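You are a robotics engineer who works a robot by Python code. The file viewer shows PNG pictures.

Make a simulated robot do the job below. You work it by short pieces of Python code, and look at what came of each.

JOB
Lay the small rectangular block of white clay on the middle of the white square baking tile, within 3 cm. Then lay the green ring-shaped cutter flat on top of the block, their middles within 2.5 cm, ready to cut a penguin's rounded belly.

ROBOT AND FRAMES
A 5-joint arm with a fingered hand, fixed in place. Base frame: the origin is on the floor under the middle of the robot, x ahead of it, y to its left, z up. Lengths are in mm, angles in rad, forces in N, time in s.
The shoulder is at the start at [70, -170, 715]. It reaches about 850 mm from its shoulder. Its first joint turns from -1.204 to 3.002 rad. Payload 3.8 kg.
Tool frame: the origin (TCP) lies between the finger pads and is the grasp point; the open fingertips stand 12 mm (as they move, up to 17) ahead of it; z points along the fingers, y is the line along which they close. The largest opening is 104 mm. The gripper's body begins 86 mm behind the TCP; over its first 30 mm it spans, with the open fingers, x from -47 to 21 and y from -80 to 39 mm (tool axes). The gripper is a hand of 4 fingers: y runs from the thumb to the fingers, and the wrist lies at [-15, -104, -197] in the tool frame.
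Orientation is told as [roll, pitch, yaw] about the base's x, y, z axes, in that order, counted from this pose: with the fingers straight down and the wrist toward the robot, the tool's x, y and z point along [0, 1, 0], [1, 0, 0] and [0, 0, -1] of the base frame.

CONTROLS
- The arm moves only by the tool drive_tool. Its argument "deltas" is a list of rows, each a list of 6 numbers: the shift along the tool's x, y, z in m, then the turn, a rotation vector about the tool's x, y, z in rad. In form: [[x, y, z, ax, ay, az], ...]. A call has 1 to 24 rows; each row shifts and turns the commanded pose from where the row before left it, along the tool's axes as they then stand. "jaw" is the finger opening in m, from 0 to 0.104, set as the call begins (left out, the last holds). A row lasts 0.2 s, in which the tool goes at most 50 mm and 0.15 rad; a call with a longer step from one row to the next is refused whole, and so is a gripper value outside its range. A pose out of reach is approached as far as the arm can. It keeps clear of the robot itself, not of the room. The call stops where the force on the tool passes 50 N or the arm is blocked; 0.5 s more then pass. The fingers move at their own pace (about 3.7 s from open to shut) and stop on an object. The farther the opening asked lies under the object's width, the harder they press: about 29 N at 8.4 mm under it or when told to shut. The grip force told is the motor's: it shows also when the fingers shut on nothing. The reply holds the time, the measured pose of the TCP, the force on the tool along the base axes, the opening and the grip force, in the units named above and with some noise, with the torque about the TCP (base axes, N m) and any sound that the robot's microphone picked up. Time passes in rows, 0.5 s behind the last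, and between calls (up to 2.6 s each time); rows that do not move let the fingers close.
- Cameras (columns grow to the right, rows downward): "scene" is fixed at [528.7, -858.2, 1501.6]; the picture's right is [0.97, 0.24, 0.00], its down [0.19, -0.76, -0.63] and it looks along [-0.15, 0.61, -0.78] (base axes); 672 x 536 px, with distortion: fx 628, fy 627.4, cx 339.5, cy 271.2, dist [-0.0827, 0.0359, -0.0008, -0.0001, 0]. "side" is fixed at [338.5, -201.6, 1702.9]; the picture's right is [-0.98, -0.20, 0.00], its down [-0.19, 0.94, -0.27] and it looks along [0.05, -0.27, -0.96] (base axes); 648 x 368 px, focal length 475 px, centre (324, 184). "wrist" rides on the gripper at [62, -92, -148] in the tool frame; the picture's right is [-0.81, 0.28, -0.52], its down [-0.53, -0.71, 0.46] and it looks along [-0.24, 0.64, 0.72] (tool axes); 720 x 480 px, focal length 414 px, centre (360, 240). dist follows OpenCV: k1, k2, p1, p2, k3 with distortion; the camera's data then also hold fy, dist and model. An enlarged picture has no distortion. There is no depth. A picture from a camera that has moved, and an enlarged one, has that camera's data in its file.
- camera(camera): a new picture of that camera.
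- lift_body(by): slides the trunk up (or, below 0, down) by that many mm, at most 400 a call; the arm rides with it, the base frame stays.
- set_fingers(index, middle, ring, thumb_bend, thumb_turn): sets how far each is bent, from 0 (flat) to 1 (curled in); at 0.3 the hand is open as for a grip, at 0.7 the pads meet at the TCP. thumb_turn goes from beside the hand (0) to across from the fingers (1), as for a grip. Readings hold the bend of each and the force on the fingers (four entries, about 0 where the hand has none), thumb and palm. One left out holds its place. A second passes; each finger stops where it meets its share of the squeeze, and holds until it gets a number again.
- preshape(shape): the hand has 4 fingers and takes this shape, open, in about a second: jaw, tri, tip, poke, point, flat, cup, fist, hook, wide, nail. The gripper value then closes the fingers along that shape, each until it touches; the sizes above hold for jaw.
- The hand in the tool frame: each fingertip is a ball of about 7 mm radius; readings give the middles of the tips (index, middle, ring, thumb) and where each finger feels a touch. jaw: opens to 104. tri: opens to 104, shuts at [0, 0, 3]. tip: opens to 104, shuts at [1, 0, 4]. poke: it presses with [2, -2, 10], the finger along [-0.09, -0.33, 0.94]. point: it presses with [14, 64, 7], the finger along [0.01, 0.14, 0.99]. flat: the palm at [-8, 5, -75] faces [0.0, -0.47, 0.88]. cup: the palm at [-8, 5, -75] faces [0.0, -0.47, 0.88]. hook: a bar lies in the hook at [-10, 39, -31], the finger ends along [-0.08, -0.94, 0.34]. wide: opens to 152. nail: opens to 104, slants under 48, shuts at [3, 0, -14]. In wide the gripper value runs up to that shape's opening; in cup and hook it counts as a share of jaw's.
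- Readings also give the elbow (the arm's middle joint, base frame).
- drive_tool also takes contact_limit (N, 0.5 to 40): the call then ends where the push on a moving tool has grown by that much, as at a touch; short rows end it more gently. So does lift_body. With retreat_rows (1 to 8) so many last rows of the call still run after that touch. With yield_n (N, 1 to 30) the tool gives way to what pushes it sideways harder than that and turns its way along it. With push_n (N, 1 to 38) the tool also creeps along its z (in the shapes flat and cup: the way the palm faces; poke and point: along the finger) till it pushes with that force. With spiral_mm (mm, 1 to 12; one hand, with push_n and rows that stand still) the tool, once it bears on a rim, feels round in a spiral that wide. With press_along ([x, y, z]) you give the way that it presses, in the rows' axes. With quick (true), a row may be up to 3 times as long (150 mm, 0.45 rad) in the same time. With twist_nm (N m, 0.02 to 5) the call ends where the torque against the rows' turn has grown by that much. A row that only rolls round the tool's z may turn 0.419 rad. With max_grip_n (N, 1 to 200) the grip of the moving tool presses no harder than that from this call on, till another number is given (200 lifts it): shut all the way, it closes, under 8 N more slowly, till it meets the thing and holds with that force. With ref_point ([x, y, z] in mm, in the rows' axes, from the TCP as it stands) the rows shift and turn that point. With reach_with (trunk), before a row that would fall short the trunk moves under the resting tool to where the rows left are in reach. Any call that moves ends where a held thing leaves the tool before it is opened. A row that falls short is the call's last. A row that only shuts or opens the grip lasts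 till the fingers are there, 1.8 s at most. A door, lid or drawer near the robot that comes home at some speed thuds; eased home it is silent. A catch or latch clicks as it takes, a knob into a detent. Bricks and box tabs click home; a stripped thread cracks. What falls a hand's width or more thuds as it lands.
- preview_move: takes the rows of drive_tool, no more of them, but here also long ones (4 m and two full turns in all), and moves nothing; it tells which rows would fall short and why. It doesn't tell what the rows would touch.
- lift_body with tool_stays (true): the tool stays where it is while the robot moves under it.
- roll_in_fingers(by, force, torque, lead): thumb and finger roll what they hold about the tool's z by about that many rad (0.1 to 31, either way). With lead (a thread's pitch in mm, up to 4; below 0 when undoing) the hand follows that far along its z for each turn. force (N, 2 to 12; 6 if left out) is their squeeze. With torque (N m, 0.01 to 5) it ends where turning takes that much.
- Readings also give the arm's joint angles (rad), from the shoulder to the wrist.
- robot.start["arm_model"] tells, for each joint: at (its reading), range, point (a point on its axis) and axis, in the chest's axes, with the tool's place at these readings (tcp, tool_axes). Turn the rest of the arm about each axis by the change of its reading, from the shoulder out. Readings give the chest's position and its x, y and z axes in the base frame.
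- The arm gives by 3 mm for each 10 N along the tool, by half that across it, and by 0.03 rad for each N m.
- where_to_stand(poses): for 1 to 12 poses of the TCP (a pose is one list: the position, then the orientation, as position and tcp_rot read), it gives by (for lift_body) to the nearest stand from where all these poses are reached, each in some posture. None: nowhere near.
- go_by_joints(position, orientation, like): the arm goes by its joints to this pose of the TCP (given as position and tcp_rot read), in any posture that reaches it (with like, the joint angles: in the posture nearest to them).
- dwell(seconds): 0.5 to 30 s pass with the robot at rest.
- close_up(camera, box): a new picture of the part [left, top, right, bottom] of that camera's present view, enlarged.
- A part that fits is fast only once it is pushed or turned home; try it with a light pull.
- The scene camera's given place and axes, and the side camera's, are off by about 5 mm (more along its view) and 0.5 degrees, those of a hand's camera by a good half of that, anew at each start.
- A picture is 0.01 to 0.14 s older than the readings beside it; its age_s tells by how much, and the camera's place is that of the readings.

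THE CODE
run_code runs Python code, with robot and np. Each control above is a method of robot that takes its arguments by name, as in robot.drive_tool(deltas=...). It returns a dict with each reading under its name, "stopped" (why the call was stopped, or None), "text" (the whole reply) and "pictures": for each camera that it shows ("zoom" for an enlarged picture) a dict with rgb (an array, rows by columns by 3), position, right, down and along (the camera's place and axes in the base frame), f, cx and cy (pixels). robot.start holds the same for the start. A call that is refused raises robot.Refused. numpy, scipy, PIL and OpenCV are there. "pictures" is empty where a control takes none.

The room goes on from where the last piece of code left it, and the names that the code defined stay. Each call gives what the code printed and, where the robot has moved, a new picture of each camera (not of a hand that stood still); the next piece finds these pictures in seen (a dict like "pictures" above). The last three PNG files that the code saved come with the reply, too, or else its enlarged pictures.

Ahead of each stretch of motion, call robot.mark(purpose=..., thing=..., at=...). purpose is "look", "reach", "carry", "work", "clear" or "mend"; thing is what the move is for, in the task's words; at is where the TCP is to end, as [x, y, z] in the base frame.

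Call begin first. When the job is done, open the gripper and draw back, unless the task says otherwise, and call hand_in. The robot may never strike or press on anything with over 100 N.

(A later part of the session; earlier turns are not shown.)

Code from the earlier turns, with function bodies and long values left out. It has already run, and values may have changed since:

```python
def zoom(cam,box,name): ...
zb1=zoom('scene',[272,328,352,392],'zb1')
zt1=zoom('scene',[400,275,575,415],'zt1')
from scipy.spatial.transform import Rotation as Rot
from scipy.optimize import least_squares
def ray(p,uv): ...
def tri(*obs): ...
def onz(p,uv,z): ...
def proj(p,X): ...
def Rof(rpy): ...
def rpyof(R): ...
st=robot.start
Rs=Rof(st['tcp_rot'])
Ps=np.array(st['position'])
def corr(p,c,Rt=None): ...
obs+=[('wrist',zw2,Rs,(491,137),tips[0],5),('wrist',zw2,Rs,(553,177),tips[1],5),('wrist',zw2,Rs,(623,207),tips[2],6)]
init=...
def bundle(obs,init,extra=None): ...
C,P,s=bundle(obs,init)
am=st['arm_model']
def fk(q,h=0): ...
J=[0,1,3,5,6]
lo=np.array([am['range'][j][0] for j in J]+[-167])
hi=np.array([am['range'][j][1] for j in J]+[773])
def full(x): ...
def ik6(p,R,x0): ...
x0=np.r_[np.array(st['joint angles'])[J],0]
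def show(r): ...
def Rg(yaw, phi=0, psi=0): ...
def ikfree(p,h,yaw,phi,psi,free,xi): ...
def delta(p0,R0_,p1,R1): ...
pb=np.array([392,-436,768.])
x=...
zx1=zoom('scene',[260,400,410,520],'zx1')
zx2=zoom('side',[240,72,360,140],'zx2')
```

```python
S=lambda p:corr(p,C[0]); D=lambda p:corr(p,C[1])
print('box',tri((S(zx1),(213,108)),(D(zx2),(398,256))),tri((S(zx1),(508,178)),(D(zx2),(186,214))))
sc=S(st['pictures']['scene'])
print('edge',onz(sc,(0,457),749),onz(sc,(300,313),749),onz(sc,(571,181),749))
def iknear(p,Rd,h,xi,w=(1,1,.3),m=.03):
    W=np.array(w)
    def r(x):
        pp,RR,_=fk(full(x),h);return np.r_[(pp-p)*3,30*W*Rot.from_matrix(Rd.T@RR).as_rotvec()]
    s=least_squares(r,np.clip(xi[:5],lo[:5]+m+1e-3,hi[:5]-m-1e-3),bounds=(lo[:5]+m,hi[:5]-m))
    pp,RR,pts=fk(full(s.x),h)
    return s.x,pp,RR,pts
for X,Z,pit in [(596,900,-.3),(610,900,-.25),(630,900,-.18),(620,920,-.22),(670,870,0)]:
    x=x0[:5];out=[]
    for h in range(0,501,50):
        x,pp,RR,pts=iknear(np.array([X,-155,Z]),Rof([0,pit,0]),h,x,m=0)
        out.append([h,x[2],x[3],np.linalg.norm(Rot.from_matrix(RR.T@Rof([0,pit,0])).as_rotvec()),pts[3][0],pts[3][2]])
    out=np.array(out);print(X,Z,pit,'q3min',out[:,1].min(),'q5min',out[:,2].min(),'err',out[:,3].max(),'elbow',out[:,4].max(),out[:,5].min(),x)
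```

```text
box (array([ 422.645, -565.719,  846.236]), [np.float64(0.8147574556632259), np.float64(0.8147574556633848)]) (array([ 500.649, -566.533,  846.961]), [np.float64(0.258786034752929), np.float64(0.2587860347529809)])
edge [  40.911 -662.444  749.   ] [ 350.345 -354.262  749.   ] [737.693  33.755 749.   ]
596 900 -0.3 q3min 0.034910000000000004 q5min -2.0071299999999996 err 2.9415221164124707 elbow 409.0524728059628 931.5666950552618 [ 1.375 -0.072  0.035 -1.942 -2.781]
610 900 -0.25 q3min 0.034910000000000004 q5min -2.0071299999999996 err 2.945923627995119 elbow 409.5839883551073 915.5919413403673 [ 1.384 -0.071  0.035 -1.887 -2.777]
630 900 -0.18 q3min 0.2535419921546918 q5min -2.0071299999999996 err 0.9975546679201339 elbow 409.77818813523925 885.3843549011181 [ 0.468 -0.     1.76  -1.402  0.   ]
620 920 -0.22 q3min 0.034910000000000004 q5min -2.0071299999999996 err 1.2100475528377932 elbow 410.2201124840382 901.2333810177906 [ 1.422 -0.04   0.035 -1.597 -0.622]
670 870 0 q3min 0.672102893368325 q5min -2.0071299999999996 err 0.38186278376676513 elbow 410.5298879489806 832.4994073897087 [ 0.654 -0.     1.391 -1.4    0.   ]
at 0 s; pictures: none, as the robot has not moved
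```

```python
def planar(X,Z,pit,h,xi=(1,1.2,-1.5)):
    def r(y):
        pp,RR,_=fk(full(np.array([y[0],0,y[1],y[2],0])),h)
        return [pp[0]-X,pp[2]-Z,300*(rpyof(RR)[1]-pit)]
    s=least_squares(r,xi,bounds=([-1.15,.19,-3],[3,2.5,3]));return s.x,np.linalg.norm(s.fun)
for X in(600,640,680,720):
    for pit in(0,-.3,-.6):
        o=np.array([np.r_[planar(X,880,pit,h)] for h in range(0,501,50)])
        print(X,pit,'q5',o[:,2].min().round(2),'q3',o[:,1].min().round(2),'err',o[:,3].max().round(1))
```

```text
600 0 q5 -2.3 q3 1.13 err 0.0
600 -0.3 q5 -2.19 q3 1.53 err 0.0
600 -0.6 q5 -2.03 q3 1.84 err 0.0
640 0 q5 -2.15 q3 0.88 err 0.0
640 -0.3 q5 -2.05 q3 1.36 err 0.0
640 -0.6 q5 -1.89 q3 1.69 err 0.0
680 0 q5 -1.98 q3 0.42 err 0.0
680 -0.3 q5 -1.9 q3 1.15 err 0.0
680 -0.6 q5 -1.74 q3 1.53 err 0.0
720 0 q5 -1.8 q3 0.19 err 23.3
720 -0.3 q5 -1.74 q3 0.89 err 0.0
720 -0.6 q5 -1.6 q3 1.34 err 0.0
at 0 s; pictures: none, as the robot has not moved
```

```python
cur=dict(st)
def pose(r=None):
    r=r or cur;return np.array(r['position'],float),Rof(r['tcp_rot'])
def rows_of(path,start):
    p,R=start;rows=[]
    for p1,R1 in path:
        rows.append([float(v) for v in delta(p,R,p1,R1)]);p,R=np.array(p1),R1
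    a=np.array(rows);print('rows',len(rows),'max mm',1000*np.linalg.norm(a[:,:3],axis=1).max().round(4),'max rad',np.linalg.norm(a[:,3:],axis=1).max().round(3))
    return rows
ease=lambda n:(1-np.cos(np.pi*np.arange(1,n+1)/n))/2
o=np.array([np.r_[planar(688,880,-.15,h)] for h in range(0,501,50)]);print(o)
xa=np.array([o[0,0],0,o[0,1],o[0,2],0])
pf0,Rf0,_=fk(full(x0))
path=[]
for s_ in ease(7):
    pp,RR,_=fk(full(x0[:5]+s_*(xa-x0[:5])));path.append((pp+(1-s_)*(Ps-pf0),RR));print(path[-1][0],rpyof(RR))
rows=rows_of(path,(Ps,Rs))
show(robot.preview_move(deltas=rows))
```

```text
[[ 1.813  0.824 -1.841  0.   ]
 [ 1.633  1.064 -1.902  0.   ]
 [ 1.479  1.234 -1.917  0.   ]
 [ 1.338  1.36  -1.903  0.   ]
 [ 1.206  1.453 -1.863  0.   ]
 [ 1.082  1.517 -1.803  0.   ]
 [ 0.965  1.553 -1.723  0.   ]
 [ 0.858  1.563 -1.626  0.   ]
 [ 0.763  1.547 -1.514  0.   ]
 [ 0.681  1.504 -1.389  0.   ]
 [ 0.615  1.433 -1.253  0.   ]]
[602.237 -54.265 960.718] [ 0.004 -0.009  0.003]
[618.006 -67.293 951.395] [ 0.012 -0.029  0.008]
[639.083 -87.35  936.231] [ 0.019 -0.059  0.012]
[ 659.767 -111.07   917.294] [ 0.019 -0.092  0.01 ]
[ 675.659 -133.472  898.626] [ 0.012 -0.122  0.006]
[ 685.006 -149.391  884.986] [ 0.004 -0.143  0.002]
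[ 688.    -155.133  880.   ] [-0.   -0.15 -0.  ]
rows 7 max mm 36.7 max rad 0.033
every row is in reach
fingertips at the last pose, as now bent (base frame): [[746.0, -148.0, 887.0], [747.0, -165.0, 886.0], [746.0, -182.0, 890.0], [630.0, -154.0, 870.0]]
at 0 s; pictures: scene, wrist, side
```

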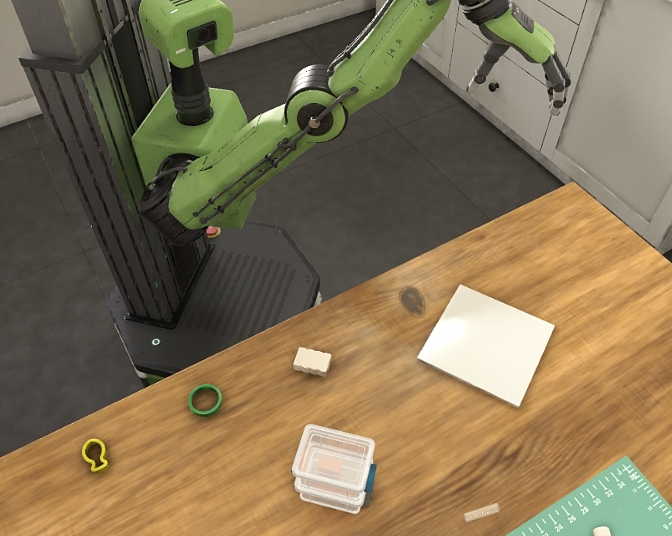

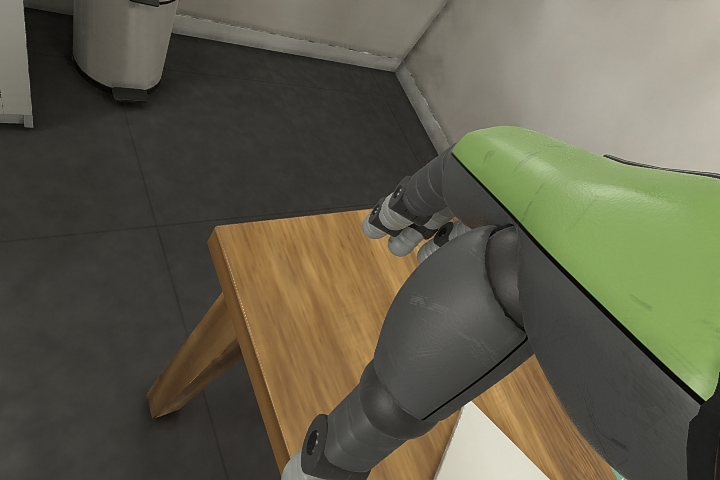

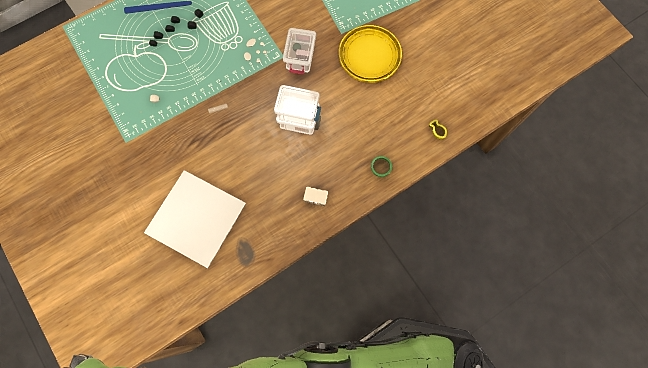

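```python
def do(r,v=True):
    global cur
    cur=r
    if v: print({k:r.get(k) for k in('stopped','time','position','tcp_rot','ft_force','gripper_width','grasp_force','finger forces','fingertips','joint angles','chest position')})
    return r
robot.mark(purpose='reach',thing='small rectangular block of white clay',at=[392,-436,768])
do(robot.preshape(shape='tri'))
do(robot.drive_tool(deltas=rows,jaw=0.058));cmd=path[-1]
if not cur['stopped']:
    do(robot.lift_body(by=400,tool_stays=True),False);show(cur)
```

```text
{'stopped': None, 'time': 0.9, 'position': [596.4, -49.7, 963.8], 'tcp_rot': [-0.001, 0.001, 0.0], 'ft_force': [0.6, 0.3, 0.2], 'gripper_width': 102.1, 'grasp_force': 0.0, 'finger forces': [0.0, 0.1, 0.1, 0.0, 0.1, 0.0], 'fingertips': [[8.2, 58.0, 3.1], [-8.4, 58.6, 3.9], [-24.9, -6.3, -49.7], [0.1, -59.7, 1.4]], 'joint angles': [2.217, -0.173, 0.0, 0.365, 0.0, -1.936, 0.173], 'chest position': [-0.2, -0.6, 715.3]}
{'stopped': None, 'time': 2.9, 'position': [689.3, -153.0, 880.6], 'tcp_rot': [0.003, -0.149, -0.002], 'ft_force': [-0.7, -0.1, -0.9], 'gripper_width': 57.9, 'grasp_force': 0.1, 'finger forces': [0.1, 0.0, 0.0, 0.0, 0.0, 0.0], 'fingertips': [[9.0, 35.5, 4.1], [-9.3, 36.4, 4.0], [-25.2, -7.0, -55.2], [0.0, -36.9, 2.5]], 'joint angles': [1.819, -0.002, 0.0, 0.813, 0.0, -1.838, 0.003], 'chest position': [-0.2, -0.6, 715.3]}
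time: 6.8
position: [689.2, -154.0, 879.6]
tcp_rot: [0.001, -0.153, -0.001]
ft_force: [0.1, -0.2, -0.1]
torque: [-0.01, -0.01, -0.02]
gripper_width: 57.9
grasp_force: 0.1
shape: tri
bend: [0.47, 0.48, 0.95, 0.48, 1.0]
finger forces: [0.0, 0.0, 0.0, 0.0, 0.0, 0.1]
fingertips: [[9.0, 35.5, 4.1], [-9.3, 36.4, 4.0], [-25.4, -7.4, -55.6], [0.0, -36.9, 2.5]]
joint angles: [1.492, -0.002, 0.0, 1.222, 0.0, -1.916, 0.003]
elbow: [411.4, -168.5, 810.9]
out of reach, approached as far as the arm can: row 1
trunk travel left (down, up): [-263.0, 677.0]
chest position: [-0.1, 0.5, 810.3]
chest axes: [[1.0, 0.0, -0.0001], [0.0, 1.0, 0.0001], [0.0001, -0.0001, 1.0]]
at 7 s; pictures: scene, wrist, side
```

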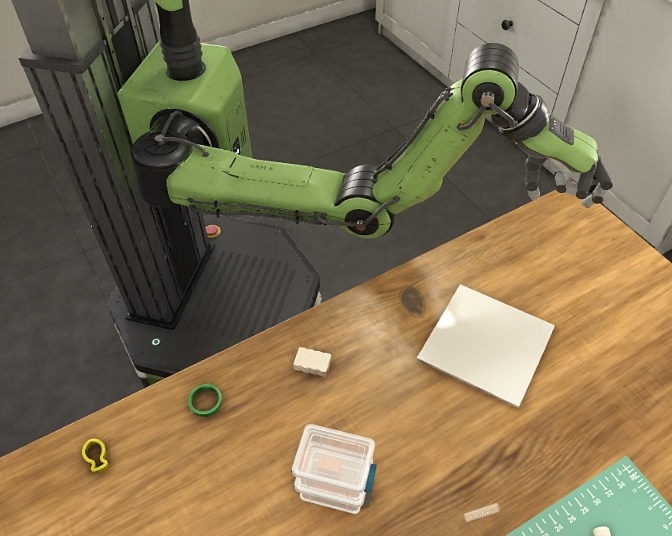

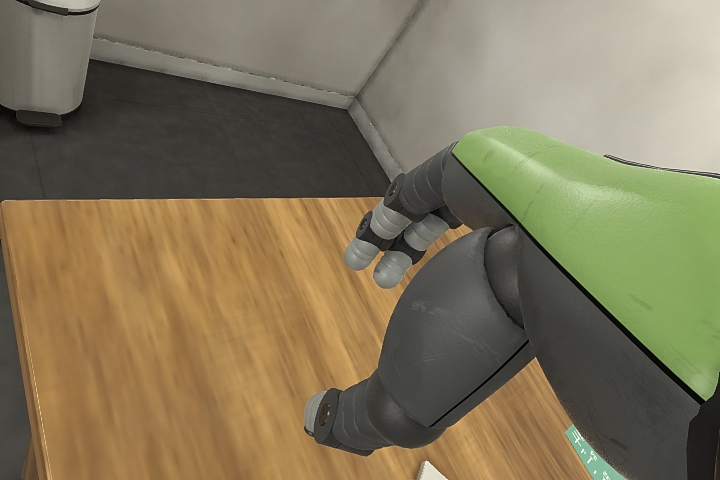

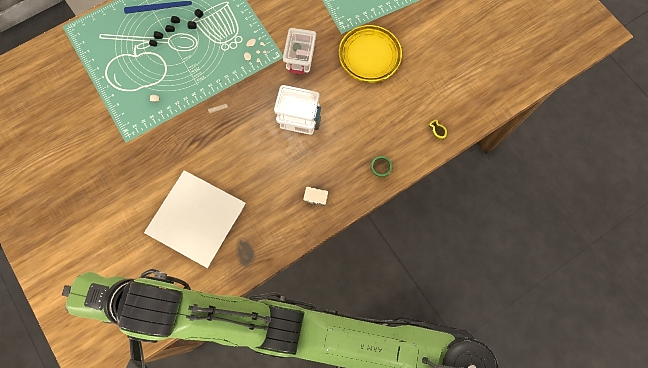

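```python
P1,R1=pose();tips1=[P1+R1@np.array(t) for t in cur['fingertips']]
print(fk(cur['joint angles'],cur['chest position'][2]-715.3)[0],P1)
zh1=zoom('scene',[510,130,630,226],'zh1')
zw3=zoom('wrist',[360,400,480,480],'zw3')
zw4=zoom('wrist',[0,160,120,240],'zw4')
w1=seen['wrist']
for t in tips1: print(t,proj(S(zh1),t),proj(corr(w1,C[2],R1),t))
print(proj(corr(zw3,C[2],R1),P['T1']),proj(corr(zw4,C[2],R1),P['C']))
```

```text
[ 688.172 -153.812  879.893] [ 689.2 -154.   879.6]
zh1 (538, 672, 3) {'position': array([ 528.7, -858.2, 1501.6]), 'right': array([0.97 , 0.243, 0.   ]), 'down': array([ 0.189, -0.755, -0.627]), 'along': array([-0.152,  0.609, -0.779]), 'f': 3381.2, 'cx': -923.8, 'cy': 778.9, 'age_s': 0.033}
zw3 (480, 720, 3) {'position': array([ 574. ,  -91.7, 1012.7]), 'right': array([ 0.194, -0.812,  0.551]), 'down': array([-0.635, -0.532, -0.56 ]), 'along': array([ 0.748, -0.241, -0.618]), 'f': 2483.9, 'cx': 0.0, 'cy': -960.0, 'age_s': 0.04}
zw4 (480, 720, 3) {'position': array([ 574. ,  -91.7, 1012.7]), 'right': array([ 0.194, -0.812,  0.551]), 'down': array([-0.635, -0.532, -0.56 ]), 'along': array([ 0.748, -0.241, -0.618]), 'f': 2483.9, 'cx': 2160.0, 'cy': 480.0, 'age_s': 0.04}
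[ 724.918 -145.032  880.967] [428.834 358.423] [358.233 256.007]
[ 725.777 -163.333  881.185] [433.123 406.131] [387.932 273.487]
[ 673.391 -179.44   933.398] [281.194 263.866] [492.571 325.043]
[ 653.112 -153.961  871.506] [140.523 362.247] [326.923 403.82 ]
[409.862 354.092] [ 56.177 244.878]
at 7 s; pictures: zh1.png, zw3.png, zw4.png
```

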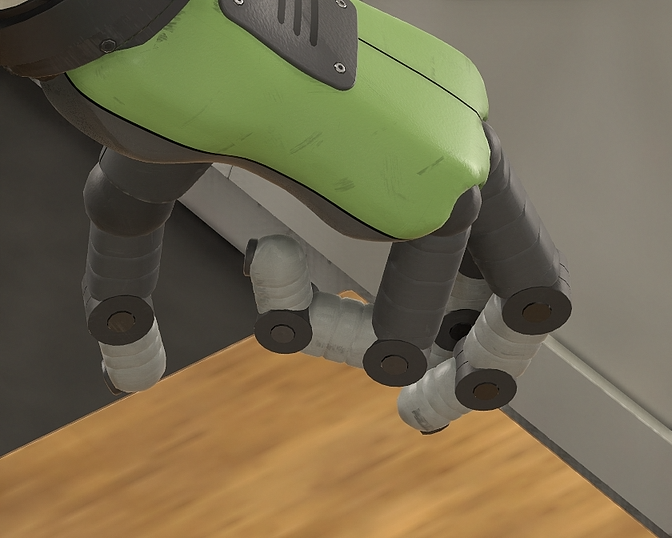

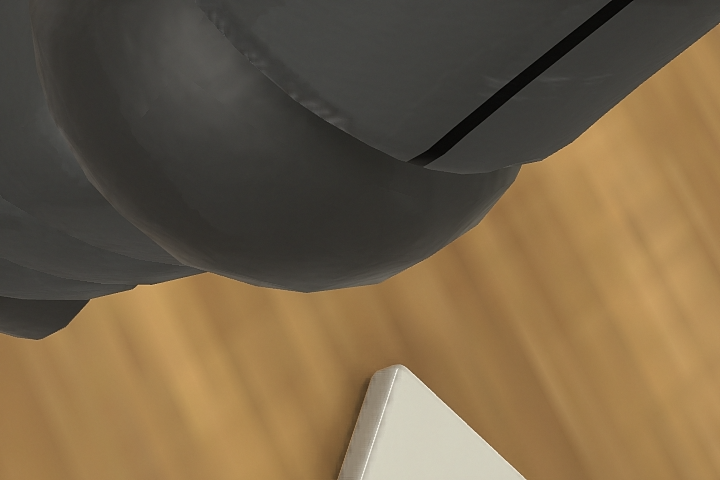

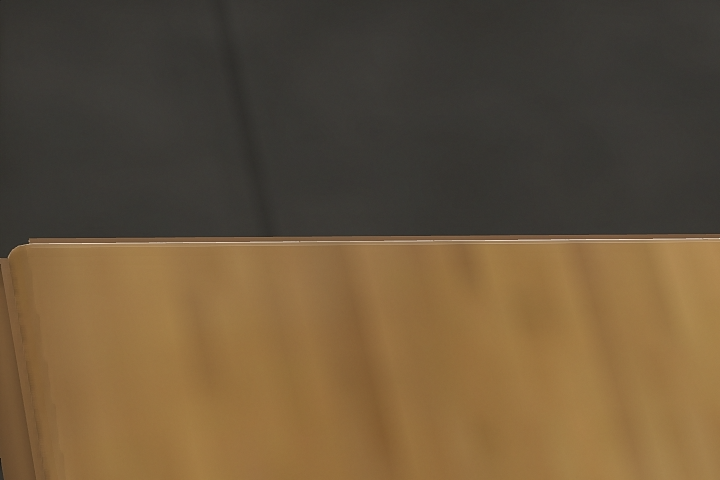

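```python
obs+=[('scene',zh1,None,(137,364),tips1[3],4),('scene',zh1,None,(427,405),tips1[1],4),('scene',zh1,None,(279,263),tips1[2],4),
      ('wrist',zw3,R1,(401,362),'T1',4),('wrist',zw4,R1,(8,243),'C',8),('wrist',w1,R1,(359,256),tips1[0],2),('wrist',w1,R1,(388,274),tips1[1],2)]
C,P,s=bundle(obs,init)
do(robot.lift_body(by=395,tool_stays=True),False);show(cur)
```

```text
cost 9.836761665074985
[[ 4.744 -0.466 -1.211  5.384 -0.585 -4.083]
 [-2.321 -0.221  0.79  -0.928  7.283 -4.551]
 [-1.628  4.742  3.189 -2.526  0.379 -0.857]]
T0 [ 572.621 -251.957  756.968] [0.983 1.234 1.241]
T1 [ 715.319 -294.047  756.988] [0.926 0.904 1.147]
T2 [ 672.793 -436.862  757.01 ] [1.224 1.246 1.244]
T3 [ 530.768 -394.808  757.051] [1.149 1.331 1.249]
B0 [ 370.158 -421.621  764.632] [1.339 1.67  2.274]
B1 [ 416.136 -422.799  765.404] [1.25  1.551 2.107]
B2 [ 415.837 -449.635  765.846] [1.3   1.575 2.163]
B3 [ 369.969 -448.938  765.731] [1.391 1.689 2.329]
R [ 271.433 -526.284  761.027] [1.839 2.006 2.949]
C [741.497  35.457 748.57 ] [1.116 1.447 1.716]
time: 9.0
position: [687.7, -154.5, 879.2]
tcp_rot: [0.001, -0.153, -0.003]
ft_force: [-0.1, 0.3, -1.3]
torque: [0.0, -0.02, 0.0]
gripper_width: 57.9
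grasp_force: 0.0
shape: tri
bend: [0.47, 0.48, 0.95, 0.48, 1.0]
finger forces: [0.1, 0.0, 0.1, 0.1, 0.0, 0.0]
fingertips: [[9.0, 35.5, 4.1], [-9.3, 36.4, 4.0], [-25.4, -7.4, -55.6], [0.0, -36.9, 2.5]]
joint angles: [1.485, -0.002, 0.0, 1.227, 0.0, -1.916, 0.003]
elbow: [410.9, -167.9, 811.4]
out of reach, approached as far as the arm can: row 1
trunk travel left (down, up): [-264.0, 676.0]
chest position: [-0.4, -1.9, 811.8]
chest axes: [[1.0, 0.0, -0.0001], [0.0, 1.0, 0.0001], [0.0001, -0.0001, 1.0]]
at 9 s; pictures: scene, wrist, side
```

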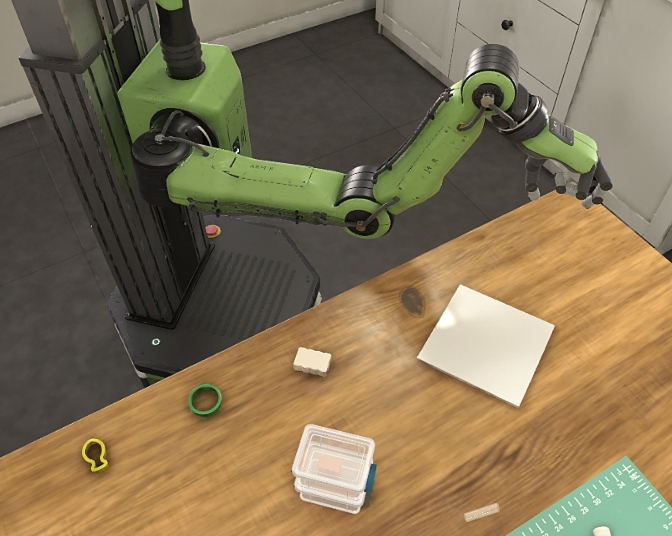

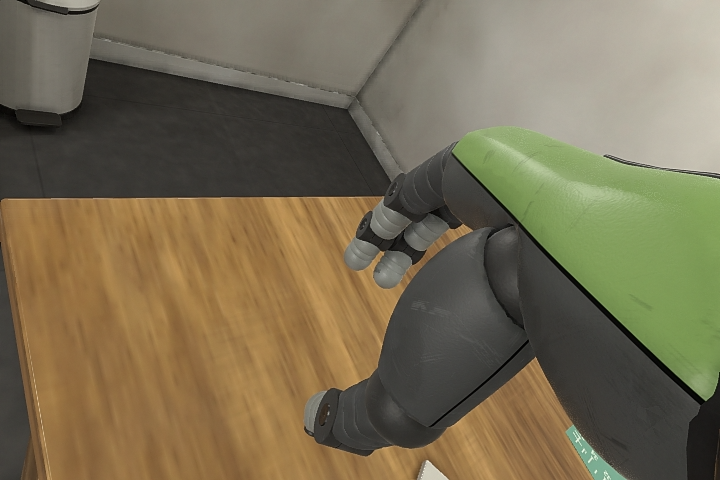

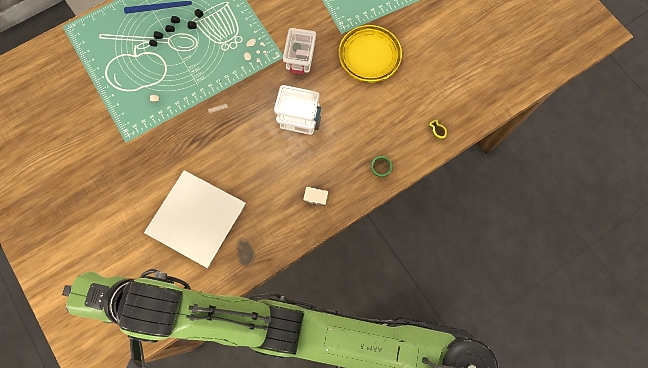

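```python
p,R=pose()
path=[(p+[0,0,-d],R) for d in(5,10,20,30,50,75,100,150,200,250,300,350,400)]
show(robot.preview_move(deltas=rows_of(path,(p,R))))
path=[(p+[0,0,d],R) for d in(25,50,100,150,200)]
show(robot.preview_move(deltas=rows_of(path,(p,R))))
for o_ in [(-1.57,.05,.02),(-1.59,0,0)]:
    show(robot.preview_move(deltas=[delta(p,R,[393,-436,765],Rg(*o_))]))
    show(robot.where_to_stand(poses=[[393,-436,765]+list(rpyof(Rg(*o_)))]))
```

```text
rows 13 max mm 50.0 max rad 0.0
every row is in reach
fingertips at the last pose, as now bent (base frame): [[724.0, -144.0, 480.0], [724.0, -162.0, 480.0], [672.0, -178.0, 533.0], [652.0, -153.0, 470.0]]
rows 5 max mm 50.0 max rad 0.0
would fall short: row 5 (row 5: the arm is stretched; short by 50.0 mm and 0.0 rad; the last pose is in reach with the trunk moved by 150.0 mm; with reach_with the robot looks for a place from which the rows are in reach)
fingertips at the last pose, as now bent (base frame): [[725.0, -145.0, 1080.0], [725.0, -163.0, 1080.0], [673.0, -179.0, 1133.0], [653.0, -154.0, 1070.0]]
would fall short: row 1 (row 1: joint 4 at its end (1 is at the shoulder); short by 402.0 mm and 1.518 rad; the last pose is in reach with the trunk moved by 400.0 mm; with reach_with the robot looks for a place from which the rows are in reach)
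fingertips at the last pose, as now bent (base frame): [[403.0, -472.0, 760.0], [385.0, -472.0, 759.0], [366.0, -430.0, 820.0], [394.0, -399.0, 762.0]]
by: 400.0
would fall short: row 1 (row 1: the arm can't take that pose from this posture; short by 413.0 mm and 1.571 rad; the last pose is in reach with the trunk moved by 350.0 mm; with reach_with the robot looks for a place from which the rows are in reach)
fingertips at the last pose, as now bent (base frame): [[403.0, -472.0, 761.0], [385.0, -472.0, 761.0], [369.0, -428.0, 821.0], [395.0, -399.0, 762.0]]
by: None
at 9 s; pictures: scene, wrist, side
```

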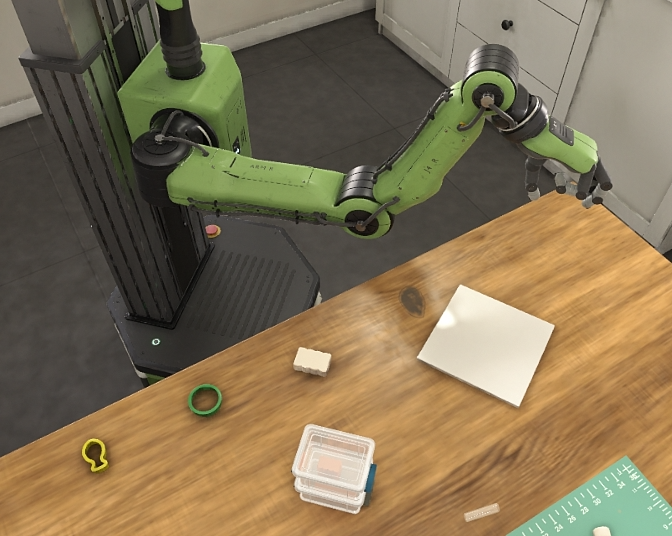

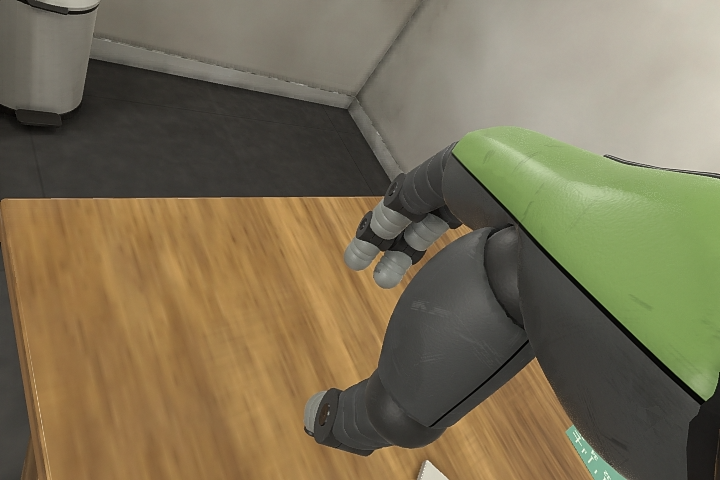

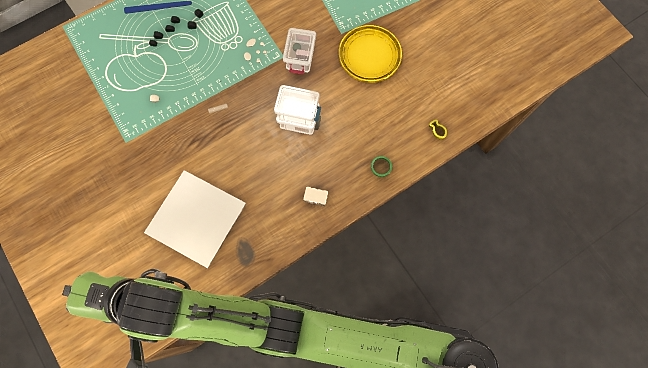

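```python
do(robot.lift_body(by=394))
def hq(r=None):
    r=r or cur;return -167-r['trunk travel left (down, up)'][0],np.array(r['joint angles'])[J]
h,xq=hq();print(h,xq)
p,R=pose()
Bc=np.mean([P['B%d'%i] for i in range(4)],0);print(Bc)
Rb=Rg(-1.58,.05,.01)
for z in(762,775,790,805,820):
    x,e=ik6(np.array([Bc[0],Bc[1],z]),Rb,np.array([0,.645,1.93,-1.9,1.57,480]));print(z,x,e)
```

```text
{'stopped': None, 'time': 14.9, 'position': [688.5, -153.4, 1271.9], 'tcp_rot': [0.001, -0.151, -0.003], 'ft_force': [-0.5, -0.5, 0.0], 'gripper_width': 57.9, 'grasp_force': 0.1, 'finger forces': [0.1, 0.0, 0.1, 0.1, 0.0, 0.0], 'fingertips': [[9.0, 35.5, 4.1], [-9.3, 36.4, 4.0], [-25.4, -7.4, -55.6], [0.0, -36.9, 2.5]], 'joint angles': [1.494, -0.002, 0.0, 1.22, 0.0, -1.916, 0.002], 'chest position': [0.3, -0.7, 1201.9]}
491.0 [ 1.494 -0.002  1.22  -1.916  0.002]
[ 393.025 -435.748  765.403]
762 [ -0.035   0.637   1.907  -1.845   1.628 474.393] 4.1291255149156216e-13
775 [ -0.035   0.637   1.907  -1.845   1.628 487.393] 2.3961001703899274e-13
790 [ -0.035   0.637   1.907  -1.845   1.628 502.393] 2.429493112967102e-13
805 [ -0.035   0.637   1.907  -1.845   1.628 517.393] 5.779565405338626e-13
820 [ -0.035   0.637   1.907  -1.845   1.628 532.393] 3.6807079712100386e-13
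at 15 s; pictures: scene, wrist, side
```

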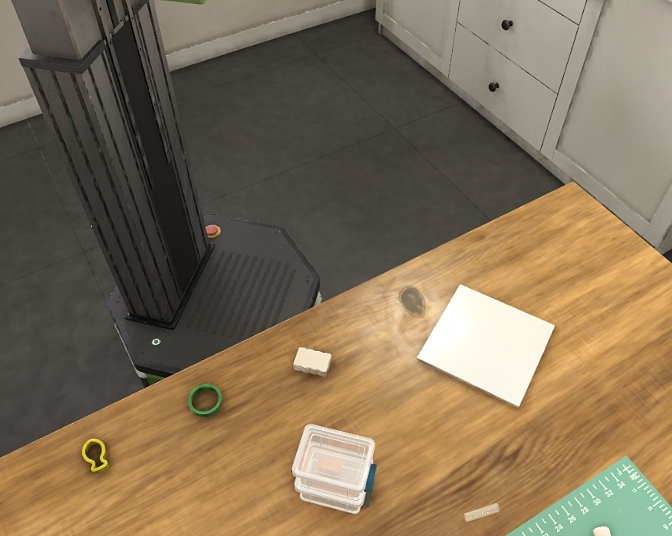

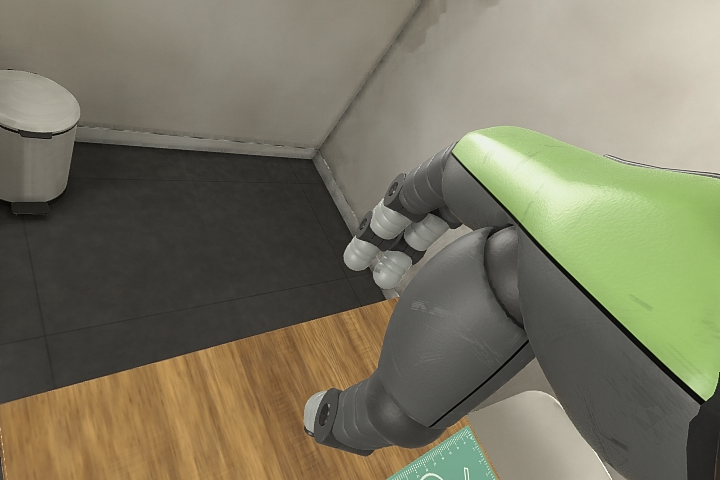

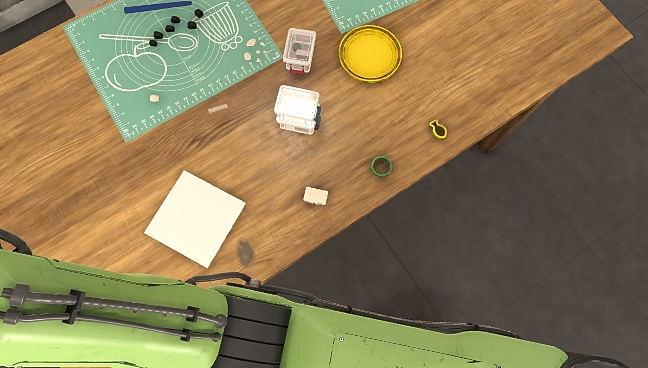

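```python
def ikpos(p,w2,h,xi):
    s=least_squares(lambda y:fk(full(np.r_[y,w2]),h)[0]-p,xi[:3]);return np.r_[s.x,w2]
def trap(n,a=.25,b=None):
    b=a if b is None else b
    t=(np.arange(n)+.5)/n;v=np.minimum(1,np.minimum(t/a if a else 1+0*t,(1-t)/b if b else 1+0*t));return np.cumsum(v)/v.sum()
pg=np.array([Bc[0],Bc[1],797.])
xg,pp,RR,_=iknear(pg,Rb,h,np.array([-.035,.637,1.907,-1.845,1.628]),w=(1,.6,1),m=.06);print(xg,pp,rpyof(RR),Rot.from_matrix(Rb.T@RR).as_rotvec())
pf,Rf,_=fk(full(xq),h);print(pf-p)
path=[];x=xq.copy()
for s_ in trap(20,.2,.3):
    pt=pf+s_*(pg-pf)
    x=ikpos(pt,xq[3:]+s_*(xg[3:]-xq[3:]),h,x);pp,RR,pts=fk(full(x),h)
    path.append((pp+(1-s_)*(p-pf),RR));print(path[-1][0].round(),rpyof(RR),x,pts[3].round())
rows=rows_of(path,(p,R))
show(robot.preview_move(deltas=rows+[delta(*path[-1],[Bc[0],Bc[1],780],Rb),[0,0,.018,0,0,0]]))
```

```text
[-0.014  0.652  1.945 -1.909  1.613] [ 393.027 -435.745  796.998] [ 0.041 -0.006 -1.582] [-0.016 -0.009  0.002]
[-0.345 -0.447  4.664]
[ 686. -156. 1268.] [ 0.011 -0.188 -0.015] [ 1.453  0.003  1.296 -1.916  0.015] [ 410. -171. 1196.]
[ 679. -163. 1256.] [ 0.041 -0.253 -0.062] [ 1.363  0.017  1.453 -1.916  0.056] [ 408. -176. 1165.]
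[ 666. -175. 1236.] [ 0.091 -0.313 -0.14 ] [ 1.251  0.043  1.627 -1.915  0.123] [ 401. -185. 1128.]
[ 649. -191. 1209.] [ 0.157 -0.353 -0.246] [ 1.123  0.084  1.8   -1.915  0.217] [ 388. -199. 1087.]
[ 629. -210. 1177.] [ 0.219 -0.366 -0.361] [ 0.996  0.135  1.945 -1.915  0.324] [ 368. -216. 1048.]
[ 610. -229. 1145.] [ 0.265 -0.358 -0.467] [ 0.879  0.192  2.056 -1.914  0.432] [ 345. -235. 1017.]
[ 590. -248. 1114.] [ 0.294 -0.336 -0.564] [ 0.768  0.252  2.139 -1.914  0.539] [ 319. -255.  991.]
[ 570. -266. 1082.] [ 0.306 -0.305 -0.654] [ 0.661  0.315  2.201 -1.913  0.646] [ 291. -275.  970.]
[ 551. -285. 1050.] [ 0.303 -0.269 -0.738] [ 0.557  0.379  2.242 -1.913  0.754] [ 262. -296.  954.]
[ 531. -304. 1019.] [ 0.289 -0.229 -0.82 ] [ 0.457  0.441  2.264 -1.912  0.861] [ 232. -315.  944.]
[ 511. -323.  987.] [ 0.264 -0.187 -0.903] [ 0.361  0.498  2.269 -1.912  0.969] [ 203. -332.  938.]
[ 492. -342.  955.] [ 0.233 -0.145 -0.991] [ 0.272  0.549  2.257 -1.911  1.076] [ 176. -347.  936.]
[ 472. -360.  924.] [ 0.198 -0.106 -1.086] [ 0.19   0.591  2.229 -1.911  1.183] [ 152. -359.  935.]
[ 452. -379.  892.] [ 0.159 -0.07  -1.191] [ 0.118  0.623  2.184 -1.91   1.291] [ 132. -368.  936.]
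[ 434. -397.  863.] [ 0.123 -0.043 -1.298] [ 0.063  0.642  2.128 -1.91   1.389] [ 117. -374.  937.]
[ 419. -411.  839.] [ 0.094 -0.025 -1.394] [ 0.027  0.651  2.072 -1.909  1.47 ] [ 107. -376.  937.]
[ 408. -422.  821.] [ 0.07  -0.014 -1.473] [ 0.005  0.654  2.021 -1.909  1.533] [ 101. -377.  937.]
[ 400. -429.  808.] [ 0.054 -0.009 -1.533] [-0.007  0.653  1.98  -1.909  1.577] [  98. -377.  937.]
[ 395. -434.  800.] [ 0.044 -0.006 -1.57 ] [-0.012  0.653  1.954 -1.909  1.604] [  96. -376.  936.]
[ 393. -436.  797.] [ 0.041 -0.006 -1.582] [-0.014  0.652  1.945 -1.909  1.613] [  96. -376.  936.]
rows 20 max mm 41.8 max rad 0.12
every row is in reach
fingertips at the last pose, as now bent (base frame): [[404.0, -472.0, 758.0], [386.0, -472.0, 758.0], [367.0, -429.0, 817.0], [395.0, -399.0, 760.0]]
at 15 s; pictures: scene, wrist, side
```

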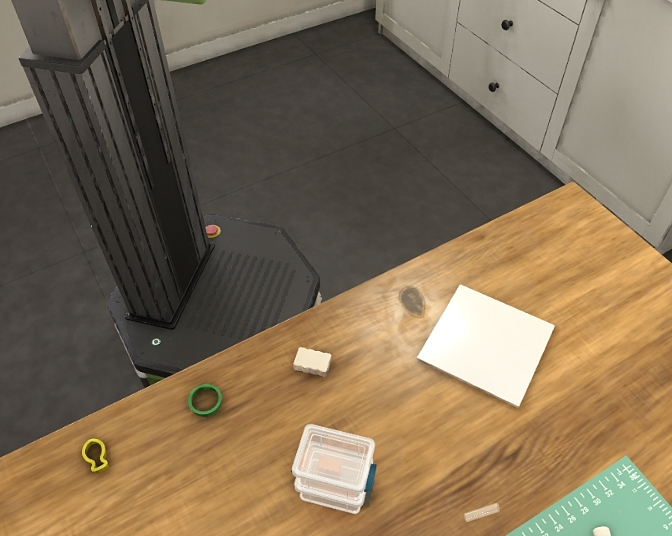

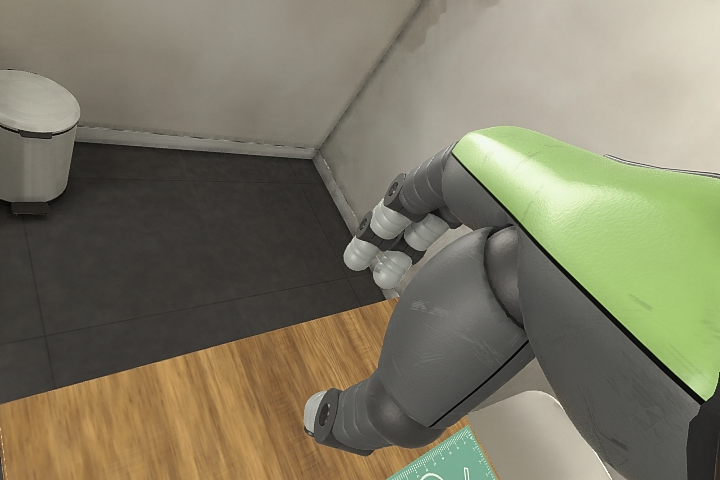

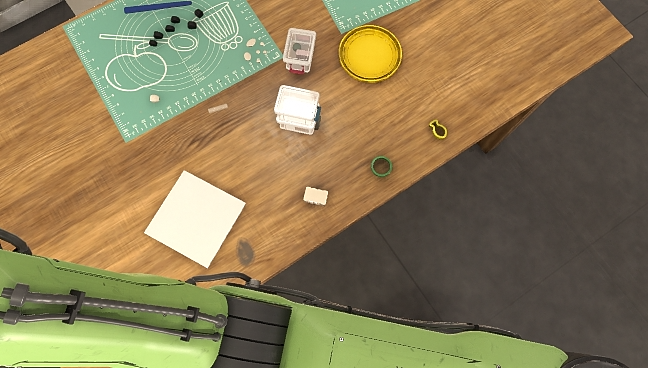

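```python
robot.mark(purpose='reach',thing='small rectangular block of white clay',at=[393,-436,763])
do(robot.drive_tool(deltas=rows));cmd=path[-1];print(cur['text'][-330:])
P2,R2=pose();tips2=[P2+R2@np.array(t) for t in cur['fingertips']]
zh2=zoom('scene',[252,290,372,386],'zh2')
zw5=zoom('wrist',[190,260,460,440],'zw5')
for t in tips2: print(t,proj(S(zh2),t),proj(corr(zw5,C[2],R2),t))
for i in range(4): print(proj(corr(zw5,C[2],R2),P['B%d'%i]))
```

```text
{'stopped': None, 'time': 19.3, 'position': [394.8, -437.1, 797.8], 'tcp_rot': [0.041, -0.008, -1.581], 'ft_force': [0.2, -0.3, -0.4], 'gripper_width': 57.9, 'grasp_force': 0.1, 'finger forces': [0.0, 0.1, 0.0, 0.0, 0.0, 0.1], 'fingertips': [[9.0, 35.5, 4.1], [-9.3, 36.4, 4.0], [-25.4, -7.4, -55.6], [0.0, -36.9, 2.5]], 'joint angles': [-0.007, 0.654, 0.0, 1.95, 0.0, -1.918, 1.607], 'chest position': [0.1, -0.8, 1201.8]}
-55.6], [0.0, -36.9, 2.5]]
joint angles: [-0.007, 0.654, 0.0, 1.95, 0.0, -1.918, 1.607]
elbow: [98.8, -377.6, 935.0]
joints allow a turn about the tool's z of: [0.0, 0.0]
trunk travel left (down, up): [-658.0, 282.0]
chest position: [0.1, -0.8, 1201.8]
chest axes: [[1.0, 0.0, 0.0001], [0.0, 1.0, 0.0002], [-0.0001, -0.0002, 1.0]]
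zh2 (538, 672, 3) {'position': array([ 528.7, -858.2, 1501.6]), 'right': array([0.97 , 0.243, 0.   ]), 'down': array([ 0.189, -0.755, -0.627]), 'along': array([-0.152,  0.609, -0.779]), 'f': 3495.0, 'cx': 489.9, 'cy': -105.1, 'age_s': 0.033}
zw5 (480, 720, 3) {'position': array([ 453. , -343. ,  946.3]), 'right': array([-0.834, -0.261,  0.486]), 'down': array([-0.505,  0.715, -0.483]), 'along': array([-0.222, -0.648, -0.728]), 'f': 1104.0, 'cx': 453.3, 'cy': -53.3, 'age_s': 0.039}
[ 403.597 -472.72   794.356] [336.91  464.846] [453.898 -13.788]
[ 385.3   -473.439  793.714] [259.698 452.196] [535.441  33.966]
[ 367.224 -428.982  852.251] [225.072 137.048] [832.631 176.835]
[ 395.279 -400.224  795.007] [383.124 201.759] [371.065 396.353]
[454.822 369.494]
[230.977 246.875]
[290.296 116.89 ]
[495.148 232.214]
at 19 s; pictures: scene, wrist, side, zh2.png, zw5.png
```

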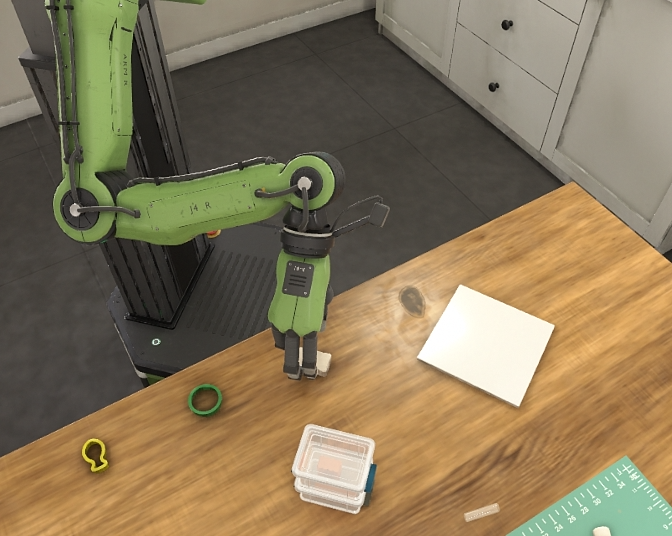

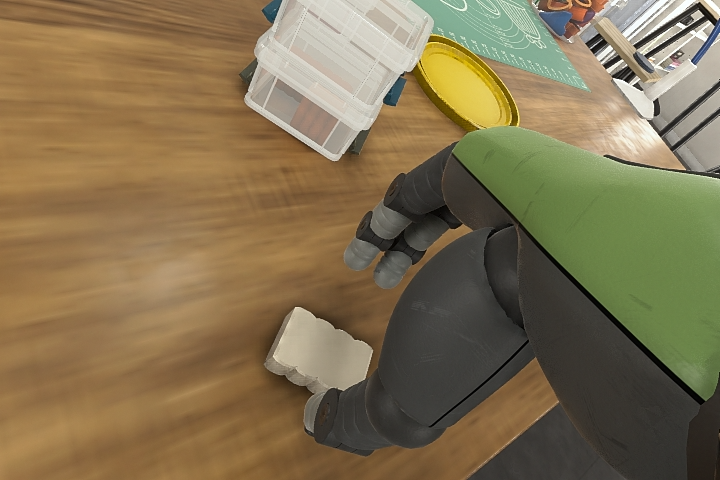

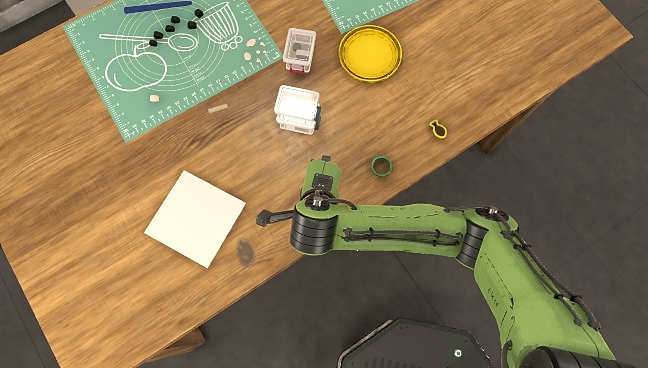

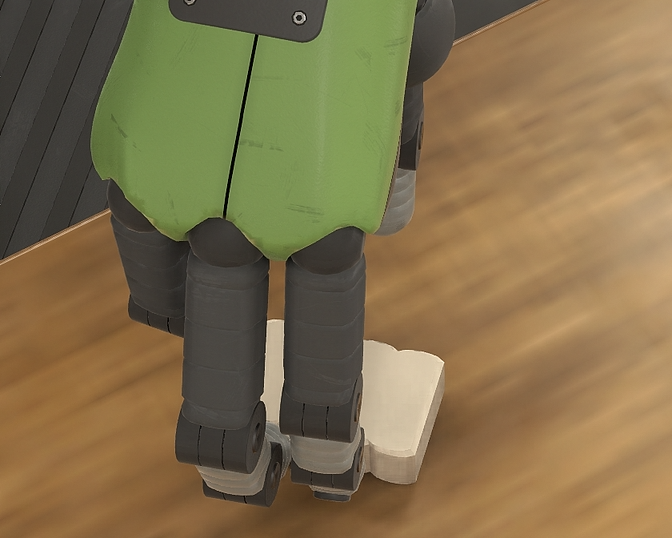

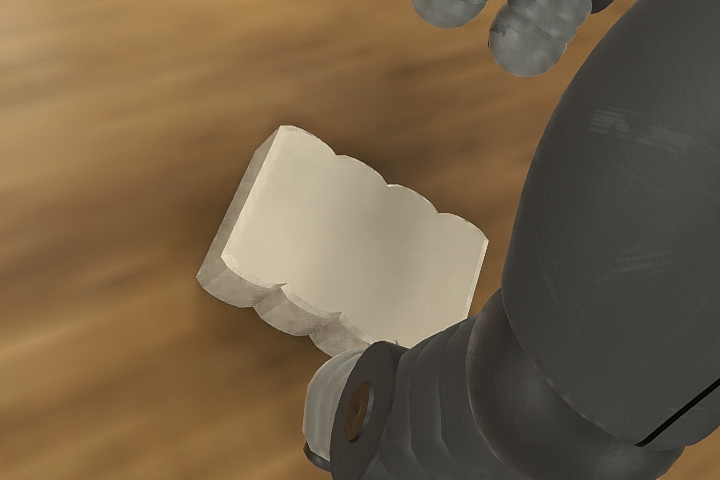

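```python
obs+=[('wrist',zw5,R2,(221,256),'B1',3),('wrist',zw5,R2,(281,126),'B2',3),('wrist',zw5,R2,(489,240),'B3',3),('wrist',zw5,R2,(528,38),tips2[1],5)]
C,P,s=bundle(obs,init)
def drop(p,X,uv):
    s=least_squares(lambda d:proj(p,X-[0,0,d[0]])-proj(p,X)-uv,[10.]);return s.x[0],s.fun
print(drop(corr(zw5,C[2],R2),P['B1'],np.array([196-221,277-256])),drop(S(zb1),P['B2'],np.array([0,42])),drop(S(zb1),P['B3'],np.array([3,41])),drop(S(zt1),P['T3'],np.array([-1,8])))
Bc=np.mean([P['B%d'%i] for i in range(4)],0);d=P['B1']+P['B2']-P['B0']-P['B3'];print(Bc,np.arctan2(d[1],d[0]))
print('cmd',cmd[0],'meas',P2)
```

```text
cost 11.770171885565532
[[ 4.33   0.411 -2.13   5.542 -1.504 -4.298]
 [-2.191  0.025 -0.273  0.13   6.411 -7.155]
 [-2.043  5.345  3.267 -2.35   1.362 -0.666]]
T0 [ 573.088 -251.424  756.97 ] [0.745 0.938 1.165]
T1 [ 715.617 -293.818  757.079] [0.81  0.817 1.082]
T2 [ 672.942 -436.305  757.022] [0.893 1.091 1.168]
T3 [ 531.097 -394.128  757.032] [0.729 1.02  1.168]
B0 [ 370.504 -420.474  763.445] [0.76  0.907 1.728]
B1 [ 416.522 -421.683  764.226] [0.593 0.799 1.564]
B2 [ 416.167 -448.469  764.513] [0.609 0.887 1.499]
B3 [ 370.248 -447.816  764.645] [0.733 0.9   1.528]
R [ 271.543 -524.965  759.311] [1.13  1.23  2.118]
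C [741.772  35.213 748.968] [1.085 1.372 1.669]
(np.float64(13.213860937680284), array([0.096, 0.113])) (np.float64(13.420185954102621), array([ 1.132, -0.031])) (np.float64(12.929910842742446), array([ 1.294, -0.136])) (np.float64(5.529218190930116), array([-0.494, -0.093]))
[ 393.36  -434.611  764.207] -0.020248993980105493
cmd [ 393.025 -435.748  797.   ] meas [ 394.8 -437.1  797.8]
at 19 s; pictures: none, as the robot has not moved
```

```python
def slerp(Ra,Rb_,s): return Ra@Rot.from_rotvec(s*Rot.from_matrix(Ra.T@Rb_).as_rotvec()).as_matrix()
p,R=pose();tg=np.array([Bc[0],Bc[1],762.8]);Rb=Rg(-1.585,.045,0.0)
path=[(p+s_*(tg-p),slerp(R,Rb,s_)) for s_ in np.arange(1,9)/8]
rows=rows_of(path,(p,R))
pv=robot.preview_move(deltas=rows);show(pv)
if 'every row' in pv['text']:
    do(robot.drive_tool(deltas=rows,jaw=0.046,contact_limit=4))
    if not cur['stopped']:
        do(robot.drive_tool(deltas=[[0]*6],jaw=0.0,max_grip_n=8));print(cur['text'])
```

```text
rows 8 max mm 4.4 max rad 0.001
would fall short: row 7 (row 7: the arm can't take that pose from this posture; short by 6.0 mm and 0.017 rad; no clear posture reaches the last pose from here; with reach_with the robot looks for a place from which the rows are in reach)
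fingertips at the last pose, as now bent (base frame): [[401.0, -470.0, 758.0], [383.0, -469.0, 757.0], [365.0, -427.0, 817.0], [393.0, -397.0, 759.0]]
at 19 s; pictures: scene, wrist, side
```

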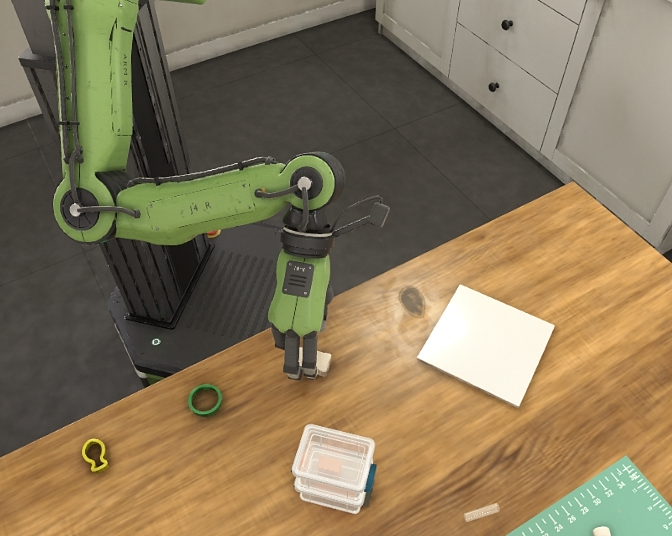

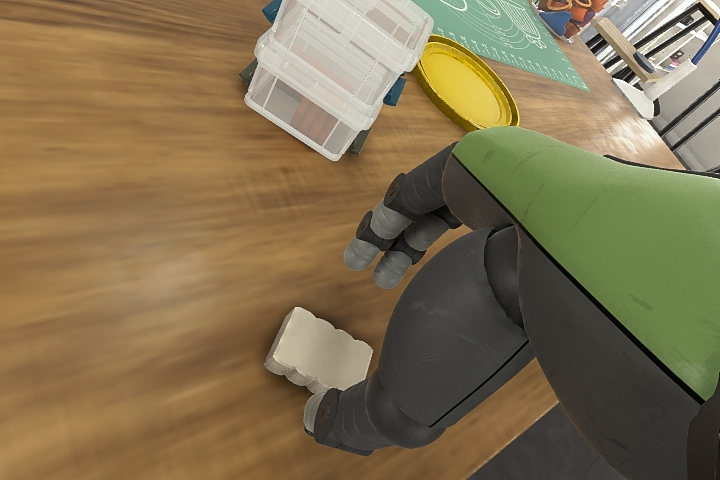

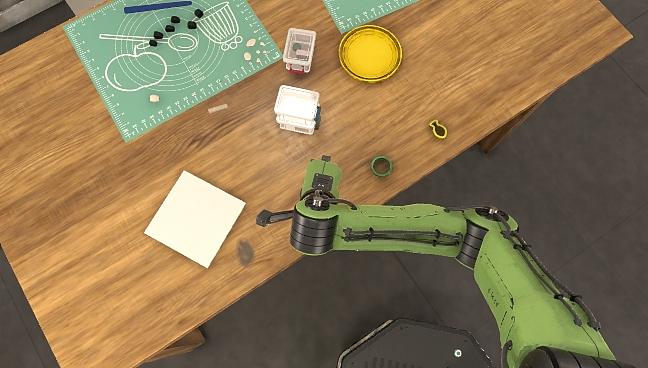

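```python
do(robot.lift_body(by=-35,contact_limit=4))
if not cur['stopped']:
    do(robot.drive_tool(deltas=[[0]*6],jaw=0.0,max_grip_n=8));print(cur['text'])
zw6=zoom('wrist',[240,230,480,390],'zw6')
```

```text
{'stopped': None, 'time': 21.9, 'position': [394.3, -436.3, 763.0], 'tcp_rot': [0.043, -0.008, -1.581], 'ft_force': [0.4, -0.3, 0.0], 'gripper_width': 58.1, 'grasp_force': 0.0, 'finger forces': [0.0, 0.4, 0.1, 0.1, 0.1, 0.0], 'fingertips': [[9.0, 35.5, 4.1], [-9.3, 36.4, 4.0], [-25.4, -7.4, -55.6], [0.0, -36.9, 2.5]], 'joint angles': [-0.012, 0.653, 0.0, 1.939, 0.0, -1.902, 1.611], 'chest position': [-0.3, -0.1, 1172.4]}
{'stopped': None, 'time': 24.2, 'position': [394.5, -436.1, 763.1], 'tcp_rot': [0.043, -0.008, -1.581], 'ft_force': [0.6, -0.7, 2.3], 'gripper_width': 18.6, 'grasp_force': 7.8, 'finger forces': [0.0, 0.1, 0.1, 0.0, 0.0, 0.0], 'fingertips': [[7.9, 14.4, 4.1], [-8.9, 16.1, 3.9], [-24.9, -7.2, -60.7], [-0.8, -21.5, 2.9]], 'joint angles': [-0.012, 0.653, 0.0, 1.941, 0.0, -1.902, 1.609], 'chest position': [-0.2, -0.1, 1172.3]}
time: 24.2
position: [394.5, -436.1, 763.1]
tcp_rot: [0.043, -0.008, -1.581]
ft_force: [0.6, -0.7, 2.3]
mean force: [0.04, -0.76, 1.42]
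torque: [0.0, -0.02, 0.02]
gripper_width: 18.6
grasp_force: 7.8
shape: tri
bend: [0.64, 0.63, 0.98, 0.61, 1.0]
finger forces: [0.0, 0.1, 0.1, 0.0, 0.0, 0.0]
fingertips: [[7.9, 14.4, 4.1], [-8.9, 16.1, 3.9], [-24.9, -7.2, -60.7], [-0.8, -21.5, 2.9]]
joint angles: [-0.012, 0.653, 0.0, 1.941, 0.0, -1.902, 1.609]
elbow: [99.4, -375.9, 903.9]
joints allow a turn about the tool's z of: [0.0, 0.0]
trunk travel left (down, up): [-623.0, 317.0]
chest position: [-0.2, -0.1, 1172.3]
chest axes: [[1.0, 0.0001, 0.0001], [-0.0001, 1.0, 0.0001], [-0.0001, -0.0001, 1.0]]
zw6 (480, 720, 3) {'position': array([ 451.5, -342.7,  913.1]), 'right': array([-0.833, -0.265,  0.485]), 'down': array([-0.508,  0.715, -0.481]), 'along': array([-0.219, -0.647, -0.73 ]), 'f': 1242.0, 'cx': 360.0, 'cy': 30.0, 'age_s': 0.033}
at 24 s; pictures: scene, wrist, side, zw6.png
```

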